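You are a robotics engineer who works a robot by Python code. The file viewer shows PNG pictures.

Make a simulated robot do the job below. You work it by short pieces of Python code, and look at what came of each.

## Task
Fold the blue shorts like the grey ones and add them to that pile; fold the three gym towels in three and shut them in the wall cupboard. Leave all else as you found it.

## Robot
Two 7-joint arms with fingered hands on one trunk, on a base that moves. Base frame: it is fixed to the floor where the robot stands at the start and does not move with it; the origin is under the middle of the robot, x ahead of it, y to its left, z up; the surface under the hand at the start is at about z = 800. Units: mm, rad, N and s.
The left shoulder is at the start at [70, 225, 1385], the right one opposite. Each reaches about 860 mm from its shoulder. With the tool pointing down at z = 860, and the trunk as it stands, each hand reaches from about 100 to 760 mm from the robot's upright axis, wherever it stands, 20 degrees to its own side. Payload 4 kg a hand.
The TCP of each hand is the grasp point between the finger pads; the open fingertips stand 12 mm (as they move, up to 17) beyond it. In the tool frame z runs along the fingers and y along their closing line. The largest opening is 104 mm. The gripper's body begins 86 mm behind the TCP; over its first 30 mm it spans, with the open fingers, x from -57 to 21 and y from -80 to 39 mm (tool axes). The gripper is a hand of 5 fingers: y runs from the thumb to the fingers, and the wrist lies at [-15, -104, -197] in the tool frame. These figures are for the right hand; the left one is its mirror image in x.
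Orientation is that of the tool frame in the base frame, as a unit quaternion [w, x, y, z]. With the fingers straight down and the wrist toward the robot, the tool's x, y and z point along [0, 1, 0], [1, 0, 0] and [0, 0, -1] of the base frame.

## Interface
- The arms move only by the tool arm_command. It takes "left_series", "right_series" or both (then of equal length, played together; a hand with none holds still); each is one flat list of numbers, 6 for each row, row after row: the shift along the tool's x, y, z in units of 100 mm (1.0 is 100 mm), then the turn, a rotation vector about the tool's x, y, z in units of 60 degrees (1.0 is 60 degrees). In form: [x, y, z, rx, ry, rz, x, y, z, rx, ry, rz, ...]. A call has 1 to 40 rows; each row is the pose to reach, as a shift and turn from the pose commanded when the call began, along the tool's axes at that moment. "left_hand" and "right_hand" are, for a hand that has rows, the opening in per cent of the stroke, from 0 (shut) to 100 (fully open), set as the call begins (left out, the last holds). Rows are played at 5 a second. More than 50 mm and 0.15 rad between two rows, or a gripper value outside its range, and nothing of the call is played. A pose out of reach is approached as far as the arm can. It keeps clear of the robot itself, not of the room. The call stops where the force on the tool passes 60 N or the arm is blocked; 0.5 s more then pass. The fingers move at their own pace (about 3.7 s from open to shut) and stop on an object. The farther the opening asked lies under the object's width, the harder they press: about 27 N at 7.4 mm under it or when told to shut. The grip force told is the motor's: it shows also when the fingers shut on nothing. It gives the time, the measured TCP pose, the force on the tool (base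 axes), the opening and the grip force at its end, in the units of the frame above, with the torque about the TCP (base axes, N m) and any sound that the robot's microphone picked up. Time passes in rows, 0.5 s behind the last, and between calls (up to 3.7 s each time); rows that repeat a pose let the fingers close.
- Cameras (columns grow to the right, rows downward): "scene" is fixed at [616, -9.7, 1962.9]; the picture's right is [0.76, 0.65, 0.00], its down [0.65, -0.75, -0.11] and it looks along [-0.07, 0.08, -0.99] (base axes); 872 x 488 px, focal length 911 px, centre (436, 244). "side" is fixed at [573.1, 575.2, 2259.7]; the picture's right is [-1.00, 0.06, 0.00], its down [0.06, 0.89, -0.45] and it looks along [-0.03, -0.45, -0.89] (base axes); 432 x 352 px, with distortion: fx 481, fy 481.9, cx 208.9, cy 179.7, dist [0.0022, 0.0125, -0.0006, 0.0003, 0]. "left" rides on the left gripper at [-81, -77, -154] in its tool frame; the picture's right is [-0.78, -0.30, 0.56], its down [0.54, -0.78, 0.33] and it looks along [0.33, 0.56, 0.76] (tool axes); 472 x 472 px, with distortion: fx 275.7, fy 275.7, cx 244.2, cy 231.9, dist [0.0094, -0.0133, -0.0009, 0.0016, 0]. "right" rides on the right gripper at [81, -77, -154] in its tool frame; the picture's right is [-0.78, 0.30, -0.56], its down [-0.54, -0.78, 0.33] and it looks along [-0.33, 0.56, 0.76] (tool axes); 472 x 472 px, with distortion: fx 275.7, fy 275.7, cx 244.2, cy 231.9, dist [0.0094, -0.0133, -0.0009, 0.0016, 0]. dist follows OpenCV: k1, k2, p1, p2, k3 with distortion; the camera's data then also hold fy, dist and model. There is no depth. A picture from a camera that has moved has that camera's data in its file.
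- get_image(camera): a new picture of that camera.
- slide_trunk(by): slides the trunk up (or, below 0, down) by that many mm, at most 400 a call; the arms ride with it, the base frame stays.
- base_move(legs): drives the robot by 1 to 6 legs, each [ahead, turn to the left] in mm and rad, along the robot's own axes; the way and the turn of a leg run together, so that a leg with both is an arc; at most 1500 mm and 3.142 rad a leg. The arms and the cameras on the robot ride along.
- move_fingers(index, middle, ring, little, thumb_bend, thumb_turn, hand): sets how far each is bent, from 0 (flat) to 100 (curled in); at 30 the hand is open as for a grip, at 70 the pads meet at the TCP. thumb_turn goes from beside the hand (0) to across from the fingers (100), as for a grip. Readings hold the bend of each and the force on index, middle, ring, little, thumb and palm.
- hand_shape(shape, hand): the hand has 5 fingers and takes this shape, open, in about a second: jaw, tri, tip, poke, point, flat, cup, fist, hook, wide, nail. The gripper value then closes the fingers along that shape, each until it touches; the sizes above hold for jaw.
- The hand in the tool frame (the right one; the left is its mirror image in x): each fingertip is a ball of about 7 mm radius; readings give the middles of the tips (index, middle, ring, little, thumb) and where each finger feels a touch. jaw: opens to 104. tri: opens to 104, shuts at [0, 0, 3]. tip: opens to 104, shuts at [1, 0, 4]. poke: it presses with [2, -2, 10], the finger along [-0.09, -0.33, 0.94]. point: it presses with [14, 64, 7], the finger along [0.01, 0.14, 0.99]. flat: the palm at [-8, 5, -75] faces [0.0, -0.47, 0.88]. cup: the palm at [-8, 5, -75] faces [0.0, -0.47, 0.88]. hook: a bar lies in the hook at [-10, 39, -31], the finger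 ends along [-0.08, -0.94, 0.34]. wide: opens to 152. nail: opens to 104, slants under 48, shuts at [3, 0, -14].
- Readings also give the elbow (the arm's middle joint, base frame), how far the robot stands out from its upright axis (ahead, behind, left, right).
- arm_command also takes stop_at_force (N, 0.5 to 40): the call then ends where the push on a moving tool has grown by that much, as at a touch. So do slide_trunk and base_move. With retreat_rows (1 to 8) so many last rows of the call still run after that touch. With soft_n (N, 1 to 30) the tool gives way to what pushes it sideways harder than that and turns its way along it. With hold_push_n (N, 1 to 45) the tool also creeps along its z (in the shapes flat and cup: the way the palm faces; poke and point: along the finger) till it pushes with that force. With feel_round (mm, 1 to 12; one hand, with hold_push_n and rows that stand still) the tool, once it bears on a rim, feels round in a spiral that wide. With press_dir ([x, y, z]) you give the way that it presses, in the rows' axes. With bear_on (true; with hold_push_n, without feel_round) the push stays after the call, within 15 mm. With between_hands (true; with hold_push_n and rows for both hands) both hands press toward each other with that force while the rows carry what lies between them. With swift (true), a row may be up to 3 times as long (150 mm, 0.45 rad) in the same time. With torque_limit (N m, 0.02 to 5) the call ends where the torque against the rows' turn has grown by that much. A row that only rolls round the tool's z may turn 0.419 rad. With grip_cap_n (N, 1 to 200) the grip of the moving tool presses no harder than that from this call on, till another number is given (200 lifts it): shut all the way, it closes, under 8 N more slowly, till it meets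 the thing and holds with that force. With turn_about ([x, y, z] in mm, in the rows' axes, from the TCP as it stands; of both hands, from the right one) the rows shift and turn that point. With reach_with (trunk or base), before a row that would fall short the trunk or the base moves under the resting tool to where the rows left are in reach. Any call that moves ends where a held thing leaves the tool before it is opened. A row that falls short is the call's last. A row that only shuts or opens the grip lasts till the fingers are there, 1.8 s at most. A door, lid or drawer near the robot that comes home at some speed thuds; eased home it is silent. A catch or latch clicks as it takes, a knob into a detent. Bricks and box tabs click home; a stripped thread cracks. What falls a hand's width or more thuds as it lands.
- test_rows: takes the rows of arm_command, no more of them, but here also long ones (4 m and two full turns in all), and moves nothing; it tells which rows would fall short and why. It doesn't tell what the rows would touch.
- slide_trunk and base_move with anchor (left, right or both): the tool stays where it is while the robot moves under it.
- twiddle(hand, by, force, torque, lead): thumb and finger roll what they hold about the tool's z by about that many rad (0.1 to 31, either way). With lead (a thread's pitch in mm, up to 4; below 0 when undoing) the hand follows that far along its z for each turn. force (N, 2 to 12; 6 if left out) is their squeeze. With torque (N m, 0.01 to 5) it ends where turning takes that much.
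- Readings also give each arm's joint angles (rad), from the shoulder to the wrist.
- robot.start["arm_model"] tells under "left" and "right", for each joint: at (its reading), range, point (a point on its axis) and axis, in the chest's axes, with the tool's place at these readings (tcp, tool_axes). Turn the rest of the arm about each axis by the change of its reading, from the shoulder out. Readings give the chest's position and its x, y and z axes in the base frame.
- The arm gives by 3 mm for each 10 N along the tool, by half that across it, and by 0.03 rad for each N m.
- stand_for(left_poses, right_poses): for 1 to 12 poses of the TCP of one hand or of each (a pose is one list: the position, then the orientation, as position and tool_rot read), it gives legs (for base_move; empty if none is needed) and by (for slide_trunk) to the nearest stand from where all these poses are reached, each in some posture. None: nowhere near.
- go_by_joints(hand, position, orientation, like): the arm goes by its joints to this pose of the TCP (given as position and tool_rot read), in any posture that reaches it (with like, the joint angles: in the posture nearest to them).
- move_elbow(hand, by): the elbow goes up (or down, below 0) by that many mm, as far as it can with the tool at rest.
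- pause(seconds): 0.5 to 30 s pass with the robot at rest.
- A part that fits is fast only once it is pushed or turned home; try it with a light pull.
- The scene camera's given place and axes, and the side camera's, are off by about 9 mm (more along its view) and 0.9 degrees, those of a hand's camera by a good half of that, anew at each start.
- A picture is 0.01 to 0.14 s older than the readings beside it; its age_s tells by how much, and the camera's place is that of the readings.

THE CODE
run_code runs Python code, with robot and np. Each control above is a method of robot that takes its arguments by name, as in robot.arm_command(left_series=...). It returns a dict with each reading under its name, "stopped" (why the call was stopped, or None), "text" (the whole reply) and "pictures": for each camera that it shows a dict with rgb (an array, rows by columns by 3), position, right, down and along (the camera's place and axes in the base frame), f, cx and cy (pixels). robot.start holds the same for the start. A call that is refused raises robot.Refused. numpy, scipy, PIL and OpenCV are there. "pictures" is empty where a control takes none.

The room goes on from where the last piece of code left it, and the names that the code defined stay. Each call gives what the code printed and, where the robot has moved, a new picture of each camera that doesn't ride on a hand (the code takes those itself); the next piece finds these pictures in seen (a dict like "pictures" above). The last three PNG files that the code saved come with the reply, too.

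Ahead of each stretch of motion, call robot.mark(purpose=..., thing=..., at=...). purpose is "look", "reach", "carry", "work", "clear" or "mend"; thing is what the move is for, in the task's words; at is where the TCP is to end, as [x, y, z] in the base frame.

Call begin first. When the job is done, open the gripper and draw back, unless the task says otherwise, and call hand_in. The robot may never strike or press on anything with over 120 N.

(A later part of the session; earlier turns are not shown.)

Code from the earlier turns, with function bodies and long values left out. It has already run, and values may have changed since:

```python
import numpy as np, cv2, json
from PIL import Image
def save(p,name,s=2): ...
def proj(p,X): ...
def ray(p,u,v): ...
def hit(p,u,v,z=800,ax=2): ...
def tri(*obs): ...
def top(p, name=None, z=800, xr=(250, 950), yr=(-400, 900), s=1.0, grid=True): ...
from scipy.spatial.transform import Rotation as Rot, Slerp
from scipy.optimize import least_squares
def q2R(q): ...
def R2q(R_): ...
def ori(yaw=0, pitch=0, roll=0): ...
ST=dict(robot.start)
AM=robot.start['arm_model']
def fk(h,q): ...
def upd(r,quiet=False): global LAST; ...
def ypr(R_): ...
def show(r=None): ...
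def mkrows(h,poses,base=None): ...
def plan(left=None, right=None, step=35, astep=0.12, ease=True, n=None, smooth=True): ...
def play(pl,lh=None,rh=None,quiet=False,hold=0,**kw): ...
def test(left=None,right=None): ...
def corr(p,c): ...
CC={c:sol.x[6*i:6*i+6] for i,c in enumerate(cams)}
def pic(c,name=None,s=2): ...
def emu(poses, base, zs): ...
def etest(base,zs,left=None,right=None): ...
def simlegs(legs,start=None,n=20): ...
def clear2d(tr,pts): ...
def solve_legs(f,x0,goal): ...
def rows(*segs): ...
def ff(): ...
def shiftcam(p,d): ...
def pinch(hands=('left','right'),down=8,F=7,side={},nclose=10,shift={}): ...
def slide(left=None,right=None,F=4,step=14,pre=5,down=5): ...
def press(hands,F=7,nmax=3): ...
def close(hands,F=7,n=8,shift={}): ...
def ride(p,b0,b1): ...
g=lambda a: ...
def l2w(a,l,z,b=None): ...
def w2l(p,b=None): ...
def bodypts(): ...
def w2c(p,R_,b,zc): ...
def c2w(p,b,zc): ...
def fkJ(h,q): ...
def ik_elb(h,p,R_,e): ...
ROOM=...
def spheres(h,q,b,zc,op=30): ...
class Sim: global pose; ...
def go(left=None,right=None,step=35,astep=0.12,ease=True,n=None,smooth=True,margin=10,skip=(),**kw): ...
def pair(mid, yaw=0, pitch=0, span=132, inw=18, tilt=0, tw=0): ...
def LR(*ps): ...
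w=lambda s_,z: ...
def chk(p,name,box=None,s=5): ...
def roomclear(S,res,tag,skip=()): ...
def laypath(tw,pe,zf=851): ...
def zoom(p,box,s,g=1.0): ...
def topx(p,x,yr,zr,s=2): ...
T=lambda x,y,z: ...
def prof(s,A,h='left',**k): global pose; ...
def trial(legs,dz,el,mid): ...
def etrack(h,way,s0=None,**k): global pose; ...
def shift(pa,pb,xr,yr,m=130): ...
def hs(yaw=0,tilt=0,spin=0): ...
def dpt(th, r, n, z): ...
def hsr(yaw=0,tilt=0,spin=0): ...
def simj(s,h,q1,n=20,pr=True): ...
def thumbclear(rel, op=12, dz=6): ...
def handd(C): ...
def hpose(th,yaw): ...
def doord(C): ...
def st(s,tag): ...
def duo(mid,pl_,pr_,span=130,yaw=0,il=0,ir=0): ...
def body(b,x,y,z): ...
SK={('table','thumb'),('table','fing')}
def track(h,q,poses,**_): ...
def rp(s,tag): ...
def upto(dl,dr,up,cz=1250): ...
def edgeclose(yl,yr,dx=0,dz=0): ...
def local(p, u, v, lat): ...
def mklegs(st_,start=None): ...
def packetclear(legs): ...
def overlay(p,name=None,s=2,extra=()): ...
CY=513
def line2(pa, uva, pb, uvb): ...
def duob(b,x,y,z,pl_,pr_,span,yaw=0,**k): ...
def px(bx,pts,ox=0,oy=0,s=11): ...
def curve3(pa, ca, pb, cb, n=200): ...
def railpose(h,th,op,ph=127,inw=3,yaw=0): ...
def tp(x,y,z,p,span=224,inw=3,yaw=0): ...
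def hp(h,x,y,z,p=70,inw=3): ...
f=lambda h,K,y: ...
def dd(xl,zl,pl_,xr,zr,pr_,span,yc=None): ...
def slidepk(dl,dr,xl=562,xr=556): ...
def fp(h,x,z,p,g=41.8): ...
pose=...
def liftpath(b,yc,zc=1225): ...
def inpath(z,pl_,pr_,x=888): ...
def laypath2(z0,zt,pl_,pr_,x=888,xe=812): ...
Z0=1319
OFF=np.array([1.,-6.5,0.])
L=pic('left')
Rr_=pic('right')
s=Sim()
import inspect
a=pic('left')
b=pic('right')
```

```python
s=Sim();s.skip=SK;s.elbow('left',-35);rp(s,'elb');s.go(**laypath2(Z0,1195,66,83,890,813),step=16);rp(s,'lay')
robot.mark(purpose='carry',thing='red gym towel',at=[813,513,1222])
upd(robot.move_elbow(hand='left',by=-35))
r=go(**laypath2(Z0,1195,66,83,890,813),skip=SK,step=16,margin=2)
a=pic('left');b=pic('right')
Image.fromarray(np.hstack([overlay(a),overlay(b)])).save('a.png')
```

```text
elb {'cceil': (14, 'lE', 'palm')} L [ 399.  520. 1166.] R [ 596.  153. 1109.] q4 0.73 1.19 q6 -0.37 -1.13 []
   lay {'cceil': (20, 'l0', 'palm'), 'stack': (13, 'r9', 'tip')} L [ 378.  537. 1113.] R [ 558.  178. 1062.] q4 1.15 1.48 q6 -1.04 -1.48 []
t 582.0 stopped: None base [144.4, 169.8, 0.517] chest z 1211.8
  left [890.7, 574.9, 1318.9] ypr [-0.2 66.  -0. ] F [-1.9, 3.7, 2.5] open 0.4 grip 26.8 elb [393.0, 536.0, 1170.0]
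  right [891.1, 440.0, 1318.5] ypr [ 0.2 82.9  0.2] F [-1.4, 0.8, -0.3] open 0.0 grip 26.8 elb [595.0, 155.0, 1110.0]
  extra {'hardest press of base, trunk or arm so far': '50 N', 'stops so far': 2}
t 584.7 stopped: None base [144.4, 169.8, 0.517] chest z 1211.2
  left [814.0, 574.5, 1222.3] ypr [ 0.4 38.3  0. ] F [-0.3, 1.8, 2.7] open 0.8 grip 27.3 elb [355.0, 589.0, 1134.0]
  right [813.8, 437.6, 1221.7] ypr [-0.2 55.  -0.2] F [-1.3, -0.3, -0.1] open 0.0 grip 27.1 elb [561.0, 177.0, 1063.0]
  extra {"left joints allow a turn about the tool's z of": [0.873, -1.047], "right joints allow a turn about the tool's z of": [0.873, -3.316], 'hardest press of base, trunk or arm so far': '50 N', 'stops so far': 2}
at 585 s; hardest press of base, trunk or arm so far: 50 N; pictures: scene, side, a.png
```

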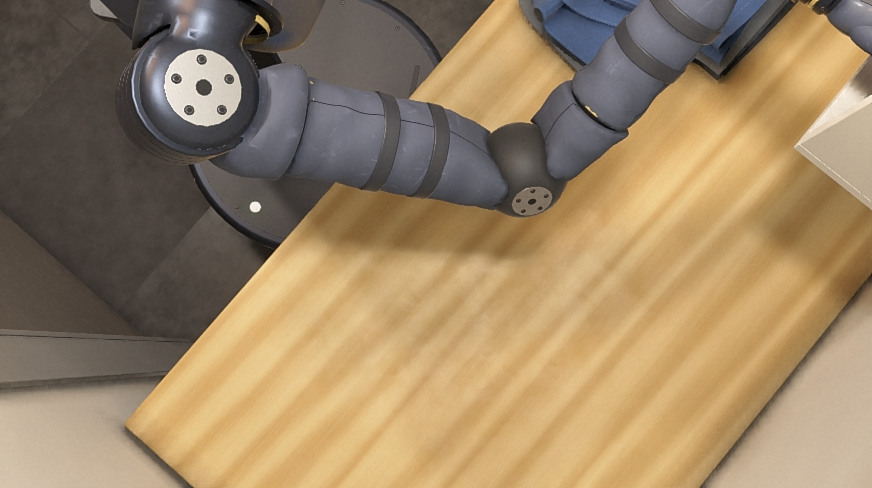

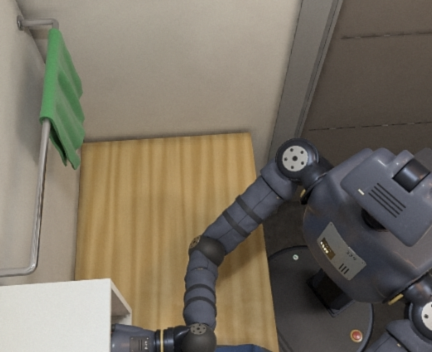

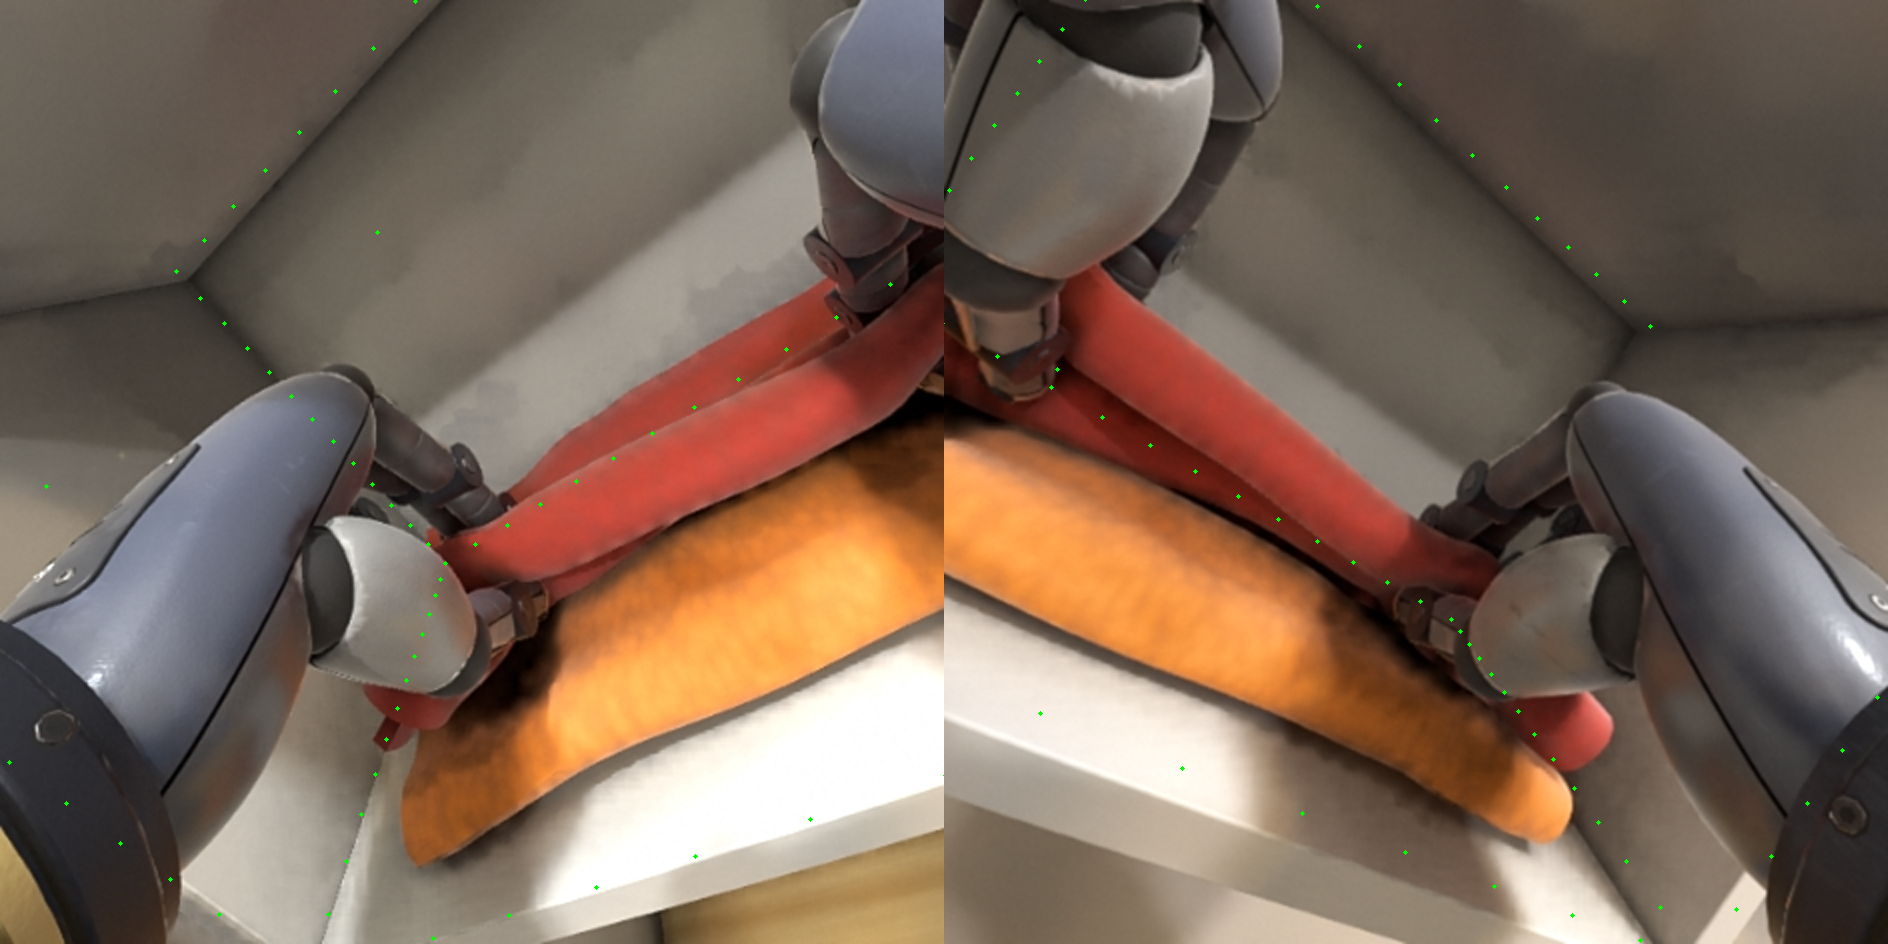

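```python
b=ST['robot x, y, heading']
def relpath(x,z,pl_,pr_):
    W=[duo(T(x,CY,z+dz),pl_,pr_,136) for dz in(1,3,5,6)]
    return {'left':[w[0] for w in W],'right':[w[1] for w in W]}
def backpath(z): return LR(duo(T(785,CY,z+8),38,55,136),duo(T(745,CY,z+13),39,56,136),duo(T(712,CY-10,z+20),41,58,142,2),duo(T(675,CY-42,z+30),43,61,178,12),duob(b,560,-5,1268,48,58,222,-4))
s=Sim();s.skip=SK;s.op={'left':28,'right':28};s.play(relpath(813,1222,38,55));rp(s,'rel');prof(s,backpath(1222),step=18);rp(s,'back')
print(SK)
```

```text
rel {'cfloor': (25, 'r0', 'tip'), 'stack': (2, 'r0', 'tip')} L [ 357.  587. 1140.] R [ 561.  178. 1068.] q4 1.14 1.48 q6 -0.93 -1.5 []
  elb y [596, 610, 624, 632, 633, 632, 632, 632] q6 [-0.94, -1.01, -1.07, -1.13, -1.24, -1.38, -1.51, -1.64]
   back {'cdoor': (6, 'l4', 'fore'), 'cright': (19, 'r10', 'tip'), 'stack': (7, 'r0', 'tip'), 'self': (-4, '8', 'cam/cam')} L [ 293.  626. 1075.] R [ 571.   95. 1018.] q4 2.23 2.33 q6 -1.67 -1.61 []
{('table', 'thumb'), ('table', 'fing')}
at 585 s; hardest press of base, trunk or arm so far: 50 N; pictures: none, as the robot has not moved
```

```python
def backpath(z,dy=8): return LR(duo(T(785,CY-1,z+8),38,55,136),duo(T(748,CY-dy,z+12),39,56,136))
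for eb in(0,-20,-35):
    s=Sim();s.skip=SK;s.op={'left':28,'right':28};s.probe('now');rp(s,'now')
    if eb: s.elbow('left',eb);rp(s,'elb')
    s.play(relpath(813,1222,38,55));rp(s,'rel');prof(s,backpath(1222),step=16);rp(s,'back')
    s.base([[-300,0]]);rp(s,'base');print(s.b,s.p['left'][0].round(),s.p['right'][0].round())
```

```text
now {'cfloor': (24, 'rnow', 'tip'), 'stack': (1, 'rnow', 'tip')} L [ 356.  586. 1134.] R [ 561.  174. 1063.] q4 1.16 1.49 q6 -0.92 -1.5 []
   rel {'cfloor': (25, 'r0', 'tip'), 'stack': (2, 'r0', 'tip')} L [ 357.  587. 1140.] R [ 561.  178. 1068.] q4 1.14 1.48 q6 -0.93 -1.5 []
  elb y [597, 612, 620] q6 [-0.95, -1.03, -1.07]
   back {'cdoor': (10, 'l4', 'fore'), 'stack': (8, 'r0', 'tip')} L [ 323.  614. 1106.] R [ 548.  183. 1053.] q4 1.49 1.67 q6 -1.07 -1.65 []
   base {'cdoor': (10, 'lB0', 'fore'), 'cright': (26, 'rB1', 'tip')} L [  62.  466. 1106.] R [ 288.   35. 1053.] q4 1.49 1.67 q6 -1.07 -1.65 []
(np.float64(-116.39177380155257), np.float64(21.517665524716502), np.float64(0.517)) [ 488.  418. 1234.] [ 488.  282. 1234.]
   now {'cfloor': (24, 'rnow', 'tip'), 'stack': (1, 'rnow', 'tip')} L [ 356.  586. 1134.] R [ 561.  174. 1063.] q4 1.16 1.49 q6 -0.92 -1.5 []
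   elb {'cfloor': (24, 'rE', 'tip'), 'stack': (1, 'rE', 'tip')} L [ 376.  542. 1113.] R [ 561.  174. 1063.] q4 1.15 1.49 q6 -1.03 -1.5 []
   rel {'cfloor': (25, 'r0', 'tip'), 'stack': (2, 'r0', 'tip')} L [ 377.  543. 1119.] R [ 561.  178. 1068.] q4 1.14 1.48 q6 -1.04 -1.5 []
  elb y [551, 558, 561] q6 [-1.06, -1.16, -1.21]
   back {'stack': (8, 'r0', 'tip')} L [ 353.  555. 1078.] R [ 548.  183. 1053.] q4 1.49 1.67 q6 -1.21 -1.65 []
   base {'cright': (26, 'rB1', 'tip')} L [  92.  407. 1078.] R [ 288.   35. 1053.] q4 1.49 1.67 q6 -1.21 -1.65 []
(np.float64(-116.39177380155257), np.float64(21.517665524716502), np.float64(0.517)) [ 488.  418. 1234.] [ 488.  282. 1234.]
   now {'cfloor': (24, 'rnow', 'tip'), 'stack': (1, 'rnow', 'tip')} L [ 356.  586. 1134.] R [ 561.  174. 1063.] q4 1.16 1.49 q6 -0.92 -1.5 []
   elb {'cfloor': (24, 'rE', 'tip'), 'stack': (1, 'rE', 'tip')} L [ 388.  511. 1109.] R [ 561.  174. 1063.] q4 1.15 1.49 q6 -1.08 -1.5 []
   rel {'cfloor': (25, 'r0', 'tip'), 'stack': (2, 'r0', 'tip')} L [ 389.  513. 1115.] R [ 561.  178. 1068.] q4 1.14 1.48 q6 -1.09 -1.5 []
  elb y [520, 522, 521] q6 [-1.11, -1.22, -1.28]
   back {'stack': (8, 'r0', 'tip')} L [ 371.  515. 1072.] R [ 548.  183. 1053.] q4 1.49 1.67 q6 -1.28 -1.65 []
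   base {'cright': (26, 'rB1', 'tip')} L [ 110.  367. 1072.] R [ 288.   35. 1053.] q4 1.49 1.67 q6 -1.28 -1.65 []
(np.float64(-116.39177380155257), np.float64(21.517665524716502), np.float64(0.517)) [ 488.  418. 1234.] [ 488.  282. 1234.]
at 585 s; hardest press of base, trunk or arm so far: 50 N; pictures: none, as the robot has not moved
```

```python
robot.mark(purpose='clear',thing='red gym towel',at=[748,505,1234])
upd(robot.move_elbow(hand='left',by=-22),True)
s=Sim();s.play(relpath(813,1222,38,55));old=pose
pose=lambda h_:s.p[h_]
try: pl2=plan(**backpath(1222),step=16)
finally: pose=old
pl1=relpath(813,1222,38,55)
r=play({h:pl1[h]+pl2[h] for h in pl1},lh=27,rh=27)
a=pic('left');b=pic('right')
Image.fromarray(np.hstack([overlay(a),overlay(b)])).save('a.png')
```

```text
t 587.8 stopped: None base [144.4, 169.8, 0.517] chest z 1210.8
  left [749.1, 567.5, 1233.6] ypr [ 0.1 38.7 -0.2] F [-1.2, 1.8, 0.8] open 28.1 grip 0.0 elb [321.0, 619.0, 1109.0]
  right [749.1, 431.2, 1233.8] ypr [-0.1 55.8 -0.1] F [1.0, 0.1, 0.0] open 31.2 grip 0.0 elb [561.0, 177.0, 1064.0]
  extra {"left joints allow a turn about the tool's z of": [1.571, -1.222], "right joints allow a turn about the tool's z of": [0.873, -4.189], 'hardest press of base, trunk or arm so far': '50 N', 'stops so far': 2}
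at 588 s; hardest press of base, trunk or arm so far: 50 N; pictures: scene, side, a.png
```

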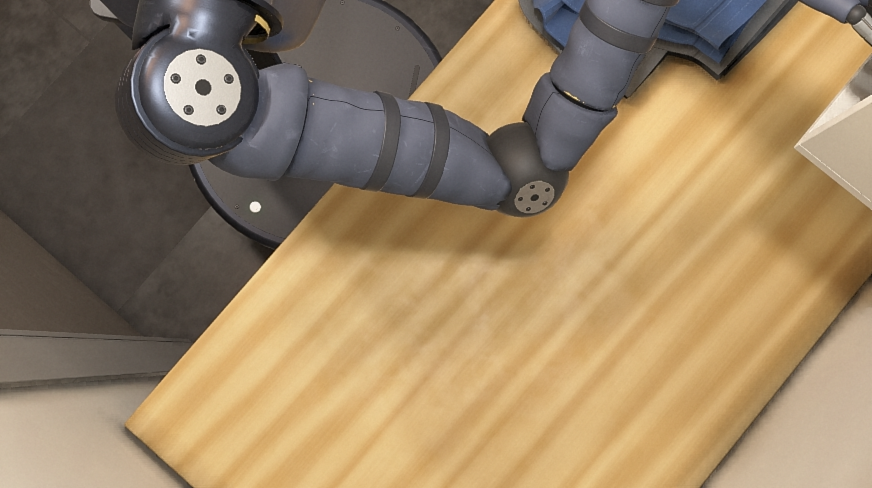

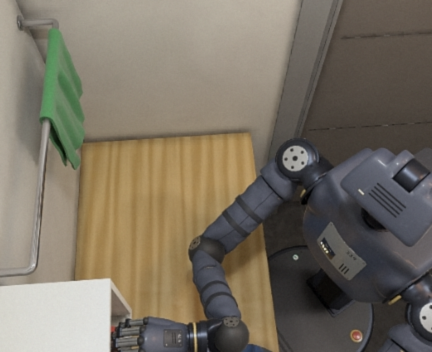

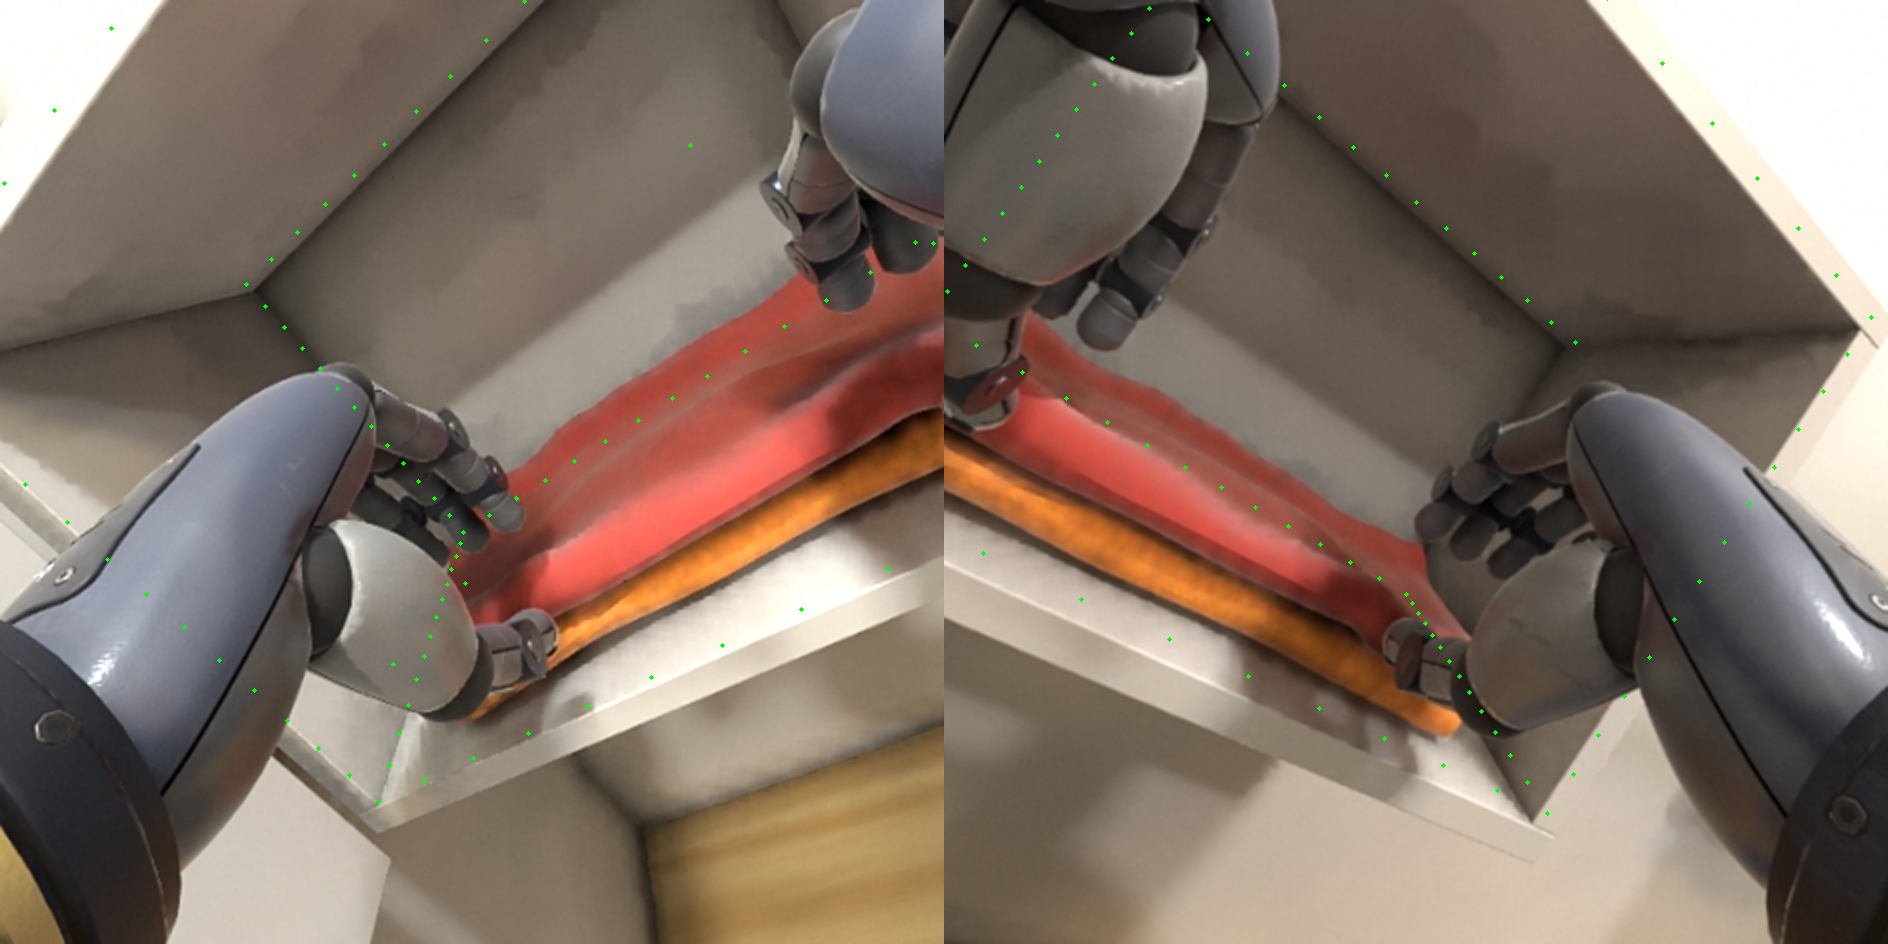

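```python
p=pic('side')
bx=(10,5,110,185);im=zoom(p,bx,6);Image.fromarray(im).save('a.png')
print(CC)
print({k:ST[k] for k in ST if 'stand' in k or 'out' in k})
```

```text
{'scene': array([-1.94876701e+00, -4.18474869e-01,  1.36709355e+00,  6.40912955e-03,
       -5.35242669e-03, -1.21828950e-04]), 'side': array([-0.43745024, -0.13550747,  2.32672151,  0.00289948, -0.00242829,
        0.00322264]), 'left': array([-3.12928075e+00,  5.22100059e-01, -1.45284566e-01,  1.45408420e-04,
       -3.33536785e-03, -1.32960859e-03]), 'right': array([-5.93197897e-01, -6.53063184e-01, -5.19149694e+00,  1.84454283e-04,
       -1.49413940e-03,  1.55496097e-03])}
{'stands out': [760.0, 270.0, 380.0, 310.0], "left joints allow a turn about the tool's z of": [1.571, -1.222], "right joints allow a turn about the tool's z of": [0.873, -4.189], 'right hand out of reach, approached as far as the arm can': 'row 7 (row 7: the arm is stretched; short by 9.0 mm and 0.052 rad)', 'left hand out of reach, approached as far as the arm can': 'row 1'}
at 588 s; hardest press of base, trunk or arm so far: 50 N; pictures: a.png
```

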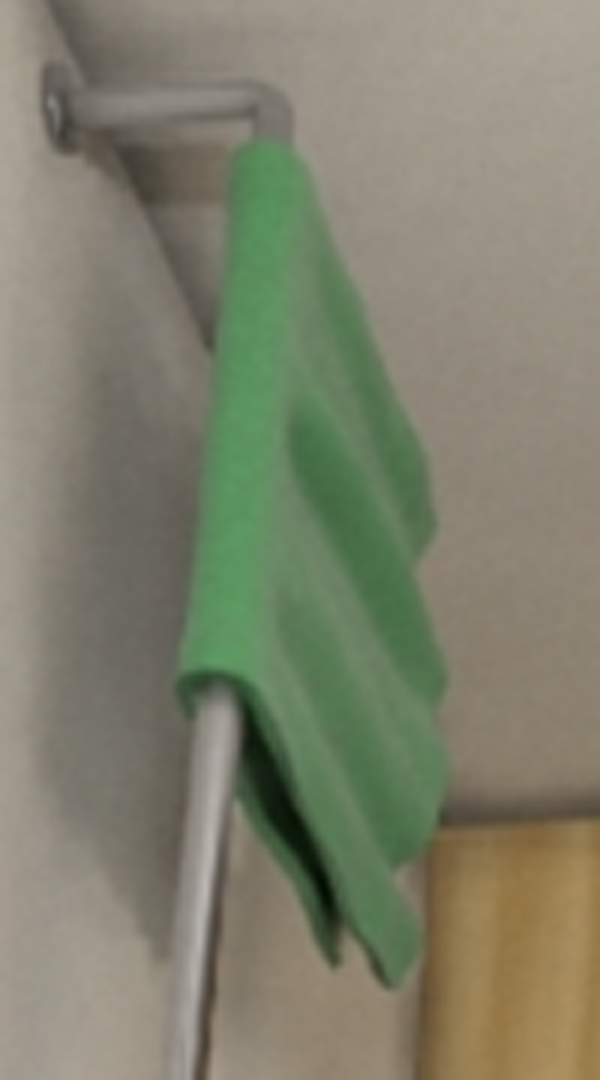

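```python
for nm,(u,v),z in[('top L',(215,668),1420),('top R',(265,140),1420)]:
    uu,vv=px(bx,[(u,v)],s=6)[0];print(nm,hit(p,uu,vv,z)-OFF)
for nm,(u,v) in[('hemL',(397,988)),('backL',(337,965)),('hemR',(436,525)),('hem a',(420,940)),('hem b',(395,868)),('hem c',(445,790)),('hem d',(446,680)),('hem e',(416,565))]:
    uu,vv=px(bx,[(u,v)],s=6)[0];print(nm,[ (hit(p,uu,vv,z)-OFF).round() for z in(1170,1185,1200)])
ROOM['stack']=((770,378,1172),(925,648,1217))
```

```text
top L [ 879.1  -14.6 1420. ]
top R [ 880.8 -260.  1420. ]
hemL [array([ 879.,  -22., 1170.]), array([ 875.,  -13., 1185.]), array([ 870.,   -5., 1200.])]
backL [array([ 905.,  -35., 1170.]), array([ 901.,  -26., 1185.]), array([ 896.,  -18., 1200.])]
hemR [array([ 875., -266., 1170.]), array([ 871., -254., 1185.]), array([ 866., -242., 1200.])]
hem a [array([ 870.,  -45., 1170.]), array([ 866.,  -36., 1185.]), array([ 862.,  -27., 1200.])]
hem b [array([ 883.,  -81., 1170.]), array([ 879.,  -72., 1185.]), array([ 874.,  -63., 1200.])]
hem c [array([ 863., -120., 1170.]), array([ 859., -110., 1185.]), array([ 855., -101., 1200.])]
hem d [array([ 866., -179., 1170.]), array([ 862., -168., 1185.]), array([ 858., -158., 1200.])]
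hem e [array([ 883., -243., 1170.]), array([ 879., -232., 1185.]), array([ 874., -221., 1200.])]
at 588 s; hardest press of base, trunk or arm so far: 50 N; pictures: none, as the robot has not moved
```

```python
GY=-136
def railsim(goal,back,tz=0,eR=0,eL=0,verbose=True):
    s=Sim();s.skip=SK
    g=np.array([goal[0]+OFF[0],goal[1]+OFF[1],np.radians(goal[2])])
    f=lambda x:[[-back*.6,0],[-back*.4,x[0]],[x[1],x[2]]]
    legs=solve_legs(f,[-.6,280,0.05],g)
    s.base(legs[:2]);
    if verbose: print(np.round(legs,3).tolist(),np.round(s.b,2));rp(s,'rev')
    # pre-pose in the chest's frame
    bg=tuple(g);A=tp(848,GY,1158,127,210);W=[]
    for p_,R_ in A:
        pc,Rc=w2c(p_,R_,bg,s.zc+tz);W.append((c2w(pc,s.b,s.zc+tz),Rot.from_euler('z',s.b[2])*Rc))
    if tz: s.trunk(tz)
    s.go(left=[W[0]],right=[W[1]]);
    if verbose: rp(s,'arms')
    if eR: s.elbow('right',eR)
    if eL: s.elbow('left',eL)
    s.base(legs[2:]);rp(s,'fwd')
    s.go(**LR(tp(868,GY,1200,127,210)));rp(s,'grip')
    s.go(**LR(tp(845,GY,1203,120,210),tp(765,GY,1228,108,214),tp(684,GY,1248,99,218)));rp(s,'pull')
    return s,legs
for goal in[(190,35,-3),(190,50,-10),(175,70,-15)]:
    print(goal);railsim(goal,260)
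```

```text
(190, 35, -3)
[[-156.0, 0.0], [-104.0, -0.848], [288.887, 0.278]] [-91.72  83.3   -0.33]
   rev {'cdoor': (8, 'lB0', 'fore'), 'cright': (24, 'rB2', 'tip'), 'stack': (21, 'lB0', 'tip')} L [ 361.  247. 1109.] R [ 188. -226. 1064.] q4 1.49 1.67 q6 -1.07 -1.7 []
   arms {'Rwall': (-45, 'r11', 'fore'), 'frame': (-45, 'r11', 'fore'), 'door': (-30, 'r12', 'upper'), 'self': (-32, '6', 'cam/cam')} L [225. 112. 983.] R [  68. -379. 1037.] q4 0.8 1.07 q6 1.33 -1.53 ['l11:err0 j2']
   fwd {'Rwall': (-48, 'rB3', 'upper'), 'frame': (-50, 'rB5', 'upper'), 'door': (-30, 'rB2', 'upper')} L [487. 143. 983.] R [ 472. -372. 1037.] q4 0.8 1.07 q6 1.33 -1.53 []
   grip {'Rwall': (-48, 'r0', 'upper')} L [ 512.  153. 1005.] R [ 487. -372. 1059.] q4 0.8 1.06 q6 1.27 -1.46 []
   pull {'Rwall': (-53, 'r4', 'upper'), 'frame': (-24, 'r6', 'upper')} L [309. 117. 910.] R [ 310. -516. 1135.] q4 2.07 2.34 q6 0.33 -1.15 ['l6:err0 j2']
(190, 50, -10)
[[-156.0, 0.0], [-104.0, -0.498], [282.762, -0.193]] [-9.048e+01  6.544e+01  2.000e-02]
   rev {'cdoor': (8, 'lB0', 'fore'), 'cright': (24, 'rB2', 'tip'), 'stack': (21, 'lB0', 'tip')} L [ 279.  374. 1109.] R [ 278. -130. 1064.] q4 1.49 1.67 q6 -1.07 -1.7 []
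   arms {'Rwall': (2, 'r11', 'upper'), 'frame': (-6, 'r11', 'upper'), 'self': (-32, '6', 'cam/cam')} L [180. 219. 962.] R [ 254. -259. 1050.] q4 0.96 0.87 q6 1.26 -1.57 []
   fwd {'Rwall': (-47, 'rB10', 'upper'), 'frame': (25, 'rB1', 'upper')} L [486. 142. 962.] R [ 467. -341. 1050.] q4 0.96 0.87 q6 1.26 -1.57 []
   grip {'Rwall': (-48, 'r0', 'upper')} L [510. 148. 979.] R [ 483. -342. 1079.] q4 0.97 0.85 q6 1.19 -1.53 []
   pull {'Rwall': (-53, 'r5', 'upper'), 'frame': (-46, 'r6', 'upper')} L [301. 111. 912.] R [ 296. -503. 1135.] q4 2.12 2.24 q6 0.3 -1.12 ['l6:err3 j2']
(175, 70, -15)
[[-156.0, 0.0], [-104.0, -0.132], [265.839, -0.647]] [-84.74  47.38   0.39]
   rev {'cdoor': (8, 'lB0', 'fore'), 'cright': (24, 'rB2', 'tip'), 'stack': (21, 'lB0', 'tip')} L [ 149.  468. 1109.] R [ 329.   -3. 1064.] q4 1.49 1.67 q6 -1.07 -1.7 []
   arms {'self': (-32, '6', 'cam/cam')} L [115. 296. 964.] R [ 351.  -49. 1070.] q4 0.94 0.47 q6 1.27 -1.65 ['r15:err4 j7']
   fwd {'Rwall': (19, 'rB10', 'upper')} L [486. 142. 964.] R [ 466. -276. 1070.] q4 0.94 0.47 q6 1.27 -1.65 []
   grip {'Rwall': (21, 'r0', 'upper')} L [508. 145. 981.] R [ 480. -269. 1097.] q4 0.95 0.41 q6 1.19 -1.6 ['r1:err5 j7']
   pull {'Rwall': (-50, 'r6', 'upper'), 'frame': (-46, 'r6', 'upper')} L [303. 120. 913.] R [ 278. -483. 1151.] q4 2.1 2.1 q6 0.31 -1.12 ['l6:err5 j2']
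at 588 s; hardest press of base, trunk or arm so far: 50 N; pictures: none, as the robot has not moved
```

```python
def railsim(goal,back,tz=0,eR=0,eL=0,eR2=0,turn=None,verbose=True):
    s=Sim();s.skip=SK
    g=np.array([goal[0]+OFF[0],goal[1]+OFF[1],np.radians(goal[2])])
    f=lambda x:[[-back*.6,0],[-back*.4,x[0]],[x[1],x[2]]]
    legs=solve_legs(f,[-.6,280,0.05],g)
    s.base(legs[:2]);
    print(np.round(legs,3).tolist(),np.round(s.b,2));rp(s,'rev')
    bg=tuple(g)
    def rel(A):
        W=[]
        for p_,R_ in A:
            pc,Rc=w2c(p_,R_,bg,s.zc);W.append((c2w(pc,s.b,s.zc),Rot.from_euler('z',s.b[2])*Rc))
        return W
    if tz: s.trunk(tz)
    if eR: s.elbow('right',eR);rp(s,'eR')
    if eL: s.elbow('left',eL);rp(s,'eL')
    s.go(**LR(duob(s.b,655,-20,1215,55,68,190,-20),rel(tp(835,GY+10,1175,98,214)),rel(tp(848,GY,1158,127,210))));
    rp(s,'arms');print('     qR',s.q['right'].round(2),'qL',s.q['left'].round(2))
    if eR2: s.elbow('right',eR2);rp(s,'eR2')
    s.base(legs[2:]);rp(s,'fwd')
    s.go(**LR(tp(868,GY,1200,127,210)));rp(s,'grip')
    s.go(**LR(tp(845,GY,1203,120,210),tp(765,GY,1228,108,214),tp(684,GY,1248,99,218)));rp(s,'pull')
    return s,legs
print(ST['right_joint angles'],ST['left_joint angles'],AM['right']['range'])
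for kw in[dict(eR=-100),dict(eR=-60,eR2=-100),dict(eR2=-200)]:
    print(kw);railsim((185,50,-6),260,**kw)
```

```text
[1.066, -0.026, -0.813, 1.67, -0.768, -1.698, 0.836] [1.196, 0.265, -0.545, 1.491, 0.679, -1.068, 0.192] [[-1.15192, 2.96706], [-0.40143, 2.56563], [-2.56563, 2.56563], [0.03491, 2.51327], [-2.86234, 2.86234], [-2.00713, 2.00713], [-3.00197, 3.00197]]
{'eR': -100}
[[-156.0, 0.0], [-104.0, -0.612], [278.711, -0.01]] [-9.134e+01  7.123e+01 -9.000e-02]
   rev {'cdoor': (8, 'lB0', 'fore'), 'cright': (24, 'rB2', 'tip'), 'stack': (21, 'lB0', 'tip')} L [ 310.  336. 1109.] R [ 253. -164. 1064.] q4 1.49 1.67 q6 -1.07 -1.7 []
   eR {} L [ 310.  336. 1109.] R [ 235. -121. 1036.] q4 1.49 1.66 q6 -1.07 -1.56 []
   arms {'Rwall': (-32, 'r13', 'upper'), 'frame': (-40, 'r11', 'fore'), 'door': (4, 'r11', 'upper'), 'self': (-10, '2', 'cam/cam')} L [218. 189. 984.] R [ 187. -311. 1029.] q4 0.8 0.95 q6 1.34 -1.49 ['l12:err7 j2']
     qR [ 0.9   0.45 -1.04  0.95 -2.13 -1.49  2.9 ] qL [ 0.73 -0.21 -0.48  0.8   0.29  1.34 -0.57]
   fwd {'Rwall': (-47, 'rB10', 'upper'), 'frame': (-31, 'rB2', 'upper')} L [497. 158. 984.] R [ 461. -342. 1029.] q4 0.8 0.95 q6 1.34 -1.49 []
   grip {'Rwall': (-48, 'r0', 'upper')} L [ 518.  162. 1005.] R [ 480. -346. 1060.] q4 0.81 0.94 q6 1.28 -1.46 []
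   pull {'Rwall': (-53, 'r6', 'upper'), 'frame': (-42, 'r6', 'upper')} L [314. 125. 911.] R [ 293. -501. 1126.] q4 2.06 2.28 q6 0.36 -1.08 ['l6:err0 j2']
{'eR': -60, 'eR2': -100}
[[-156.0, 0.0], [-104.0, -0.612], [278.711, -0.01]] [-9.134e+01  7.123e+01 -9.000e-02]
   rev {'cdoor': (8, 'lB0', 'fore'), 'cright': (24, 'rB2', 'tip'), 'stack': (21, 'lB0', 'tip')} L [ 310.  336. 1109.] R [ 253. -164. 1064.] q4 1.49 1.67 q6 -1.07 -1.7 []
   eR {} L [ 310.  336. 1109.] R [ 235. -121. 1036.] q4 1.49 1.66 q6 -1.07 -1.56 []
   arms {'Rwall': (-32, 'r13', 'upper'), 'frame': (-40, 'r11', 'fore'), 'door': (4, 'r11', 'upper'), 'self': (-10, '2', 'cam/cam')} L [218. 189. 984.] R [ 187. -311. 1029.] q4 0.8 0.95 q6 1.34 -1.49 ['l12:err7 j2']
     qR [ 0.9   0.45 -1.04  0.95 -2.13 -1.49  2.9 ] qL [ 0.73 -0.21 -0.48  0.8   0.29  1.34 -0.57]
   eR2 {'Rwall': (-31, 'rE', 'upper'), 'frame': (-39, 'rE', 'upper')} L [218. 189. 984.] R [ 204. -326. 1067.] q4 0.8 0.95 q6 1.34 -1.64 []
   fwd {'Rwall': (-48, 'rB6', 'upper'), 'frame': (-42, 'rB1', 'upper')} L [497. 158. 984.] R [ 477. -357. 1067.] q4 0.8 0.95 q6 1.34 -1.64 []
   grip {'Rwall': (-48, 'r0', 'upper')} L [ 518.  162. 1005.] R [ 490. -355. 1090.] q4 0.81 0.94 q6 1.28 -1.58 []
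   pull {'Rwall': (-53, 'r5', 'upper'), 'frame': (-36, 'r6', 'upper')} L [314. 125. 911.] R [ 303. -506. 1160.] q4 2.06 2.28 q6 0.36 -1.2 ['l6:err0 j2']
{'eR2': -200}
[[-156.0, 0.0], [-104.0, -0.612], [278.711, -0.01]] [-9.134e+01  7.123e+01 -9.000e-02]
   rev {'cdoor': (8, 'lB0', 'fore'), 'cright': (24, 'rB2', 'tip'), 'stack': (21, 'lB0', 'tip')} L [ 310.  336. 1109.] R [ 253. -164. 1064.] q4 1.49 1.67 q6 -1.07 -1.7 []
   arms {'Rwall': (-46, 'r9', 'fore'), 'frame': (-48, 'r14', 'upper'), 'door': (-26, 'r10', 'upper'), 'self': (-10, '2', 'cam/cam')} L [218. 189. 984.] R [ 190. -315. 1036.] q4 0.8 0.95 q6 1.34 -1.52 ['l12:err7 j2']
     qR [ 0.93  0.47 -1.11  0.95 -2.07 -1.52  2.88] qL [ 0.73 -0.21 -0.48  0.8   0.29  1.34 -0.57]
   eR2 {'Rwall': (-31, 'rE', 'upper'), 'frame': (-39, 'rE', 'upper')} L [218. 189. 984.] R [ 204. -326. 1067.] q4 0.8 0.95 q6 1.34 -1.64 []
   fwd {'Rwall': (-48, 'rB6', 'upper'), 'frame': (-42, 'rB1', 'upper')} L [497. 158. 984.] R [ 477. -357. 1067.] q4 0.8 0.95 q6 1.34 -1.64 []
   grip {'Rwall': (-48, 'r0', 'upper')} L [ 518.  162. 1005.] R [ 490. -355. 1090.] q4 0.81 0.94 q6 1.28 -1.58 []
   pull {'Rwall': (-53, 'r5', 'upper'), 'frame': (-36, 'r6', 'upper')} L [314. 125. 911.] R [ 303. -506. 1160.] q4 2.06 2.28 q6 0.36 -1.2 ['l6:err0 j2']
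at 588 s; hardest press of base, trunk or arm so far: 50 N; pictures: none, as the robot has not moved
```

```python
def railsim(goal,back,tz=0,eR=0,eL=0,eR2=0,eL2=0,lat=-5,xm=590,zm=1110,PULL=None):
    s=Sim();s.skip=SK
    g=np.array([goal[0]+OFF[0],goal[1]+OFF[1],np.radians(goal[2])])
    f=lambda x:[[-back*.6,0],[-back*.4,x[0]],[x[1],x[2]]]
    legs=solve_legs(f,[-.6,280,0.05],g)
    s.base(legs[:2]);
    print(np.round(legs,3).tolist(),np.round(s.b,2));rp(s,'rev')
    bg=tuple(g)
    def rel(A):
        W=[]
        for p_,R_ in A:
            pc,Rc=w2c(p_,R_,bg,s.zc);W.append((c2w(pc,s.b,s.zc),Rot.from_euler('z',s.b[2])*Rc))
        return W
    if tz: s.trunk(tz)
    if eR: s.elbow('right',eR);rp(s,'eR')
    if eL: s.elbow('left',eL);rp(s,'eL')
    s.go(**LR(duob(s.b,640,-8,1215,46,63,190,-20),duob(s.b,xm+10,lat,zm+40,66,74,222,-5),duob(s.b,xm,lat,zm,98,98,222),rel(tp(848,GY,1158,127,210))));
    rp(s,'arms');print('     qR',s.q['right'].round(2),'qL',s.q['left'].round(2))
    if eR2: s.elbow('right',eR2);rp(s,'eR2')
    if eL2: s.elbow('left',eL2);rp(s,'eL2')
    s.base(legs[2:]);rp(s,'fwd')
    s.go(**LR(tp(868,GY,1200,127,210)));rp(s,'grip')
    s.go(**LR(tp(845,GY,1203,120,210),tp(765,GY,1228,108,214),tp(684,GY,1248,99,218)));rp(s,'pull')
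    return s,legs
for kw in[dict(),dict(eR=-100),dict(lat=-50),dict(lat=-50,eR2=-100)]:
    print(kw);railsim((185,50,-6),260,**kw)
```

```text
{}
[[-156.0, 0.0], [-104.0, -0.612], [278.711, -0.01]] [-9.134e+01  7.123e+01 -9.000e-02]
   rev {'cdoor': (8, 'lB0', 'fore'), 'cright': (24, 'rB2', 'tip'), 'stack': (21, 'lB0', 'tip')} L [ 310.  336. 1109.] R [ 253. -164. 1064.] q4 1.49 1.67 q6 -1.07 -1.7 []
   arms {'Rwall': (-40, 'r14', 'upper'), 'frame': (-48, 'r14', 'upper'), 'door': (18, 'r13', 'upper'), 'self': (-4, '0', 'cam/cam')} L [240. 216. 996.] R [ 192. -317. 1039.] q4 0.81 0.95 q6 -1.4 -1.53 []
     qR [ 0.94  0.47 -1.14  0.95 -2.04 -1.53  2.87] qL [ 0.81 -0.11 -0.78  0.81 -2.51 -1.4   2.45]
   fwd {'Rwall': (-48, 'rB9', 'upper'), 'frame': (-36, 'rB2', 'upper')} L [519. 185. 996.] R [ 465. -347. 1039.] q4 0.81 0.95 q6 -1.4 -1.53 []
   grip {'Rwall': (-48, 'r0', 'upper')} L [ 534.  183. 1015.] R [ 482. -349. 1068.] q4 0.81 0.94 q6 -1.33 -1.49 []
   pull {'Rwall': (-53, 'r5', 'upper'), 'frame': (-40, 'r6', 'upper')} L [348. 156. 905.] R [ 296. -503. 1135.] q4 2.06 2.28 q6 -0.5 -1.12 []
{'eR': -100}
[[-156.0, 0.0], [-104.0, -0.612], [278.711, -0.01]] [-9.134e+01  7.123e+01 -9.000e-02]
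   rev {'cdoor': (8, 'lB0', 'fore'), 'cright': (24, 'rB2', 'tip'), 'stack': (21, 'lB0', 'tip')} L [ 310.  336. 1109.] R [ 253. -164. 1064.] q4 1.49 1.67 q6 -1.07 -1.7 []
   eR {} L [ 310.  336. 1109.] R [ 235. -121. 1036.] q4 1.49 1.66 q6 -1.07 -1.56 []
   arms {'Rwall': (-21, 'r14', 'upper'), 'frame': (-28, 'r14', 'upper'), 'self': (-4, '0', 'cam/cam')} L [240. 216. 996.] R [ 187. -310. 1027.] q4 0.81 0.95 q6 -1.4 -1.48 []
     qR [ 0.89  0.45 -1.02  0.95 -2.14 -1.48  2.9 ] qL [ 0.81 -0.11 -0.78  0.81 -2.51 -1.4   2.45]
   fwd {'Rwall': (-46, 'rB10', 'upper'), 'frame': (-29, 'rB2', 'upper')} L [519. 185. 996.] R [ 460. -341. 1027.] q4 0.81 0.95 q6 -1.4 -1.48 []
   grip {'Rwall': (-48, 'r0', 'upper')} L [ 534.  183. 1015.] R [ 479. -346. 1059.] q4 0.81 0.94 q6 -1.33 -1.46 []
   pull {'Rwall': (-53, 'r6', 'upper'), 'frame': (-42, 'r6', 'upper')} L [348. 156. 905.] R [ 293. -501. 1124.] q4 2.06 2.28 q6 -0.5 -1.08 []
{'lat': -50}
[[-156.0, 0.0], [-104.0, -0.612], [278.711, -0.01]] [-9.134e+01  7.123e+01 -9.000e-02]
   rev {'cdoor': (8, 'lB0', 'fore'), 'cright': (24, 'rB2', 'tip'), 'stack': (21, 'lB0', 'tip')} L [ 310.  336. 1109.] R [ 253. -164. 1064.] q4 1.49 1.67 q6 -1.07 -1.7 []
   arms {'Rwall': (-37, 'r14', 'upper'), 'frame': (-39, 'r14', 'upper'), 'door': (-3, 'r7', 'upper'), 'self': (-4, '0', 'cam/cam')} L [242. 219. 997.] R [ 189. -314. 1034.] q4 0.81 0.95 q6 -1.41 -1.51 []
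     qR [ 0.92  0.46 -1.09  0.95 -2.09 -1.51  2.89] qL [ 0.82 -0.1  -0.81  0.81 -2.48 -1.41  2.44]
   fwd {'Rwall': (-48, 'rB10', 'upper'), 'frame': (-33, 'rB2', 'upper')} L [521. 188. 997.] R [ 463. -344. 1034.] q4 0.81 0.95 q6 -1.41 -1.51 []
   grip {'Rwall': (-48, 'r0', 'upper')} L [ 536.  185. 1017.] R [ 481. -348. 1064.] q4 0.81 0.94 q6 -1.34 -1.48 []
   pull {'Rwall': (-53, 'r5', 'upper'), 'frame': (-41, 'r6', 'upper')} L [355. 163. 904.] R [ 294. -502. 1130.] q4 2.06 2.28 q6 -0.53 -1.1 []
{'lat': -50, 'eR2': -100}
[[-156.0, 0.0], [-104.0, -0.612], [278.711, -0.01]] [-9.134e+01  7.123e+01 -9.000e-02]
   rev {'cdoor': (8, 'lB0', 'fore'), 'cright': (24, 'rB2', 'tip'), 'stack': (21, 'lB0', 'tip')} L [ 310.  336. 1109.] R [ 253. -164. 1064.] q4 1.49 1.67 q6 -1.07 -1.7 []
   arms {'Rwall': (-37, 'r14', 'upper'), 'frame': (-39, 'r14', 'upper'), 'door': (-3, 'r7', 'upper'), 'self': (-4, '0', 'cam/cam')} L [242. 219. 997.] R [ 189. -314. 1034.] q4 0.81 0.95 q6 -1.41 -1.51 []
     qR [ 0.92  0.46 -1.09  0.95 -2.09 -1.51  2.89] qL [ 0.82 -0.1  -0.81  0.81 -2.48 -1.41  2.44]
   eR2 {'Rwall': (-31, 'rE', 'upper'), 'frame': (-39, 'rE', 'upper')} L [242. 219. 997.] R [ 204. -326. 1067.] q4 0.81 0.95 q6 -1.41 -1.64 []
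   fwd {'Rwall': (-48, 'rB6', 'upper'), 'frame': (-42, 'rB1', 'upper')} L [521. 188. 997.] R [ 477. -357. 1067.] q4 0.81 0.95 q6 -1.41 -1.64 []
   grip {'Rwall': (-48, 'r0', 'upper')} L [ 536.  185. 1017.] R [ 490. -355. 1090.] q4 0.81 0.94 q6 -1.34 -1.58 []
   pull {'Rwall': (-53, 'r5', 'upper'), 'frame': (-36, 'r6', 'upper')} L [355. 163. 904.] R [ 303. -506. 1160.] q4 2.06 2.28 q6 -0.53 -1.2 []
at 588 s; hardest press of base, trunk or arm so far: 50 N; pictures: none, as the robot has not moved
```

```python
def ikq(h,pose_,b,zc,q0,ey=None):
    pc,Rc=w2c(*pose_,b,zc);lo,hi=np.array(AM[h]['range']).T
    def f(q):
        t,Rm,pts=fk(h,q);e=np.r_[(t-pc),300*Rot.from_matrix(Rc.as_matrix()@Rm.T).as_rotvec(),0.05*(q-q0)]
        if ey is not None: e=np.r_[e,.1*(c2w(pts[3],b,zc)[1]-ey)]
        return e
    s_=least_squares(f,np.clip(q0,lo+.11,hi-.11),bounds=(lo+.1,hi-.1));return s_.x,np.linalg.norm(s_.fun[:6])
for goal in[(185,50,-6),(185,35,-3),(180,65,-8)]:
  bg=(goal[0]+OFF[0],goal[1]+OFF[1],np.radians(goal[2]))
  for zc in(1211,1300):
    for ey in(-190,-230,-270):
        q,e=ikq('right',tp(848,GY,1158,127,210)[1],bg,zc,np.array([.7,.1,-.2,1,0,1.3,0]),ey)
        print(goal,zc,ey,q.round(2),round(e,1),c2w(fk('right',q)[2][3],bg,zc).round())
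```

```text
(185, 50, -6) 1211 -190 [ 0.68 -0.08  0.28  0.95 -0.36  1.29  0.34] 0.0 [ 456. -190.  968.]
(185, 50, -6) 1211 -230 [ 0.66  0.06 -0.01  0.95 -0.03  1.26  0.19] 0.0 [ 448. -230.  964.]
(185, 50, -6) 1211 -270 [ 0.69  0.2  -0.3   0.95  0.3   1.28  0.03] 0.0 [ 445. -270.  972.]
(185, 50, -6) 1300 -190 [ 0.84 -0.12  0.8   0.47 -0.82  1.71  0.35] 0.0 [ 487. -190. 1090.]
(185, 50, -6) 1300 -230 [ 0.77  0.05 -0.02  0.47 -0.03  1.63  0.17] 0.0 [ 472. -230. 1077.]
(185, 50, -6) 1300 -270 [ 0.84  0.22 -0.82  0.47  0.74  1.7  -0.01] 0.0 [ 476. -270. 1093.]
(185, 35, -3) 1211 -190 [ 0.64 -0.08  0.32  1.04 -0.38  1.26  0.35] 0.0 [ 456. -190.  957.]
(185, 35, -3) 1211 -230 [ 0.61  0.05  0.07  1.04 -0.08  1.22  0.19] 0.0 [ 447. -230.  952.]
(185, 35, -3) 1211 -270 [ 0.62  0.19 -0.19  1.04  0.22  1.23  0.04] 0.0 [ 444. -270.  958.]
(185, 35, -3) 1300 -190 [ 0.73 -0.1   0.6   0.64 -0.6   1.62  0.34] 0.0 [ 476. -190. 1065.]
(185, 35, -3) 1300 -230 [ 0.67  0.05  0.08  0.64 -0.09  1.56  0.17] 0.0 [ 464. -230. 1055.]
(185, 35, -3) 1300 -270 [ 0.7   0.2  -0.4   0.64  0.39  1.58  0.01] 0.0 [ 463. -270. 1063.]
(180, 65, -8) 1211 -190 [ 0.75 -0.07  0.26  0.83 -0.35  1.34  0.34] 0.0 [ 457. -190.  982.]
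(180, 65, -8) 1211 -230 [ 0.73  0.08 -0.08  0.83  0.03  1.31  0.18] 0.0 [ 448. -230.  980.]
(180, 65, -8) 1211 -270 [ 0.77  0.22 -0.44  0.83  0.41  1.35  0.02] 0.0 [ 446. -270.  991.]
(180, 65, -8) 1300 -190 [ 1.   -0.07  1.49  0.21 -1.53  1.86  0.29] 3.1 [ 495. -211. 1123.]
(180, 65, -8) 1300 -230 [ 1.    0.1  -1.47  0.14  1.38  1.85  0.11] 2.6 [ 493. -227. 1124.]
(180, 65, -8) 1300 -270 [ 1.02  0.15 -1.64  0.23  1.53  1.86  0.06] 3.3 [ 491. -241. 1125.]
at 588 s; hardest press of base, trunk or arm so far: 50 N; pictures: none, as the robot has not moved
```

```python
GOAL=(185,40,-4)
bg=(GOAL[0]+OFF[0],GOAL[1]+OFF[1],np.radians(GOAL[2]))
def relto(A,bg,b):
    W=[]
    for p_,R_ in A:
        pc,Rc=w2c(p_,R_,bg,0);W.append((c2w(pc,b,0),Rot.from_euler('z',b[2])*Rc))
    return W
PRE=tp(846,GY,1158,127,210)
s=Sim();s.skip=SK;s.base([[-262,0]]);rp(s,'rev');print(np.round(s.b,2))
W=relto(PRE,bg,s.b)
qR,e=ikq('right',PRE[1],bg,s.zc,np.array([.7,.1,-.2,1,0,1.3,0]),-225);print(qR.round(2),e)
simj(s,'right',qR);rp(s,'R joints')
prof(s,dict(left=[W[0]]));rp(s,'L rows');print(s.q['left'].round(2))
legs=[[x[0],x[1]] for x in (lambda r:[[40,r[0]],[r[1],r[2]]])(least_squares(lambda x:(simlegs([[40,x[0]],[x[1],x[2]]],s.b)[-1]-np.array(bg))*[1,1,300],[-.55,225,0]).x)];print(legs)
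s.base(legs);rp(s,'fwd')
s.go(**LR(tp(868,GY,1200,127,210)));rp(s,'grip')
import copy
sG=copy.deepcopy(s)
prof(s,LR(tp(845,GY,1203,120,210),tp(765,GY,1228,108,214),tp(684,GY,1248,99,218)),h='right');rp(s,'pull');print(s.q['left'].round(2),s.q['right'].round(2))
```

```text
rev {'cdoor': (8, 'lB0', 'fore'), 'cright': (25, 'rB1', 'tip'), 'stack': (21, 'lB0', 'tip')} L [  94.  488. 1109.] R [ 334.   45. 1064.] q4 1.49 1.67 q6 -1.07 -1.7 []
[-83.36  40.3    0.52]
[ 0.62  0.04  0.08  1.02 -0.1   1.23  0.21] 8.40854618132947e-06
  elb y [42, 35, 29, 22, 15, 7, 0, -8, -17, -26] 
  tcp [[555, 331, 1230], [593, 369, 1218], [617, 389, 1206], [631, 381, 1199], [639, 341, 1194], [638, 269, 1183], [623, 172, 1158]]
   R joints {} L [  94.  488. 1109.] R [276. -31. 954.] q4 1.49 1.02 q6 -1.07 1.23 []
  elb y [493, 481, 447, 385, 295, 247, 261, 292] q6 [-1.03, -0.86, -0.65, -0.36, 0.04, 0.46, 0.85, 1.24]
   L rows {} L [105. 298. 985.] R [276. -31. 954.] q4 0.79 1.02 q6 1.34 1.23 ['l11:err0 j2']
[ 0.72 -0.27 -0.39  0.79  0.17  1.34 -0.51]
[[40, np.float64(-0.5823573632191182)], [np.float64(231.44951493056942), np.float64(-0.004455806860655115)]]
   fwd {'Rwall': (28, 'rB20', 'fore')} L [486. 144. 985.] R [ 446. -225.  954.] q4 0.79 1.02 q6 1.34 1.23 []
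   grip {'Rwall': (28, 'r1', 'fore')} L [ 512.  153. 1008.] R [ 469. -227.  974.] q4 0.77 1.0 q6 1.28 1.16 []
  elb y [-220, -230, -258, -281] q6 [1.04, 0.58, 0.17, -0.04]
   pull {'Rwall': (7, 'r6', 'upper'), 'frame': (10, 'r6', 'upper')} L [310. 119. 911.] R [ 286. -288.  897.] q4 2.06 2.31 q6 0.34 -0.04 ['l6:err0 j2']
[ 0.1  -0.37 -0.65  2.06  0.99  0.34 -1.67] [ 0.1   0.27  0.1   2.31 -0.08 -0.04  0.43]
at 588 s; hardest press of base, trunk or arm so far: 50 N; pictures: none, as the robot has not moved
```

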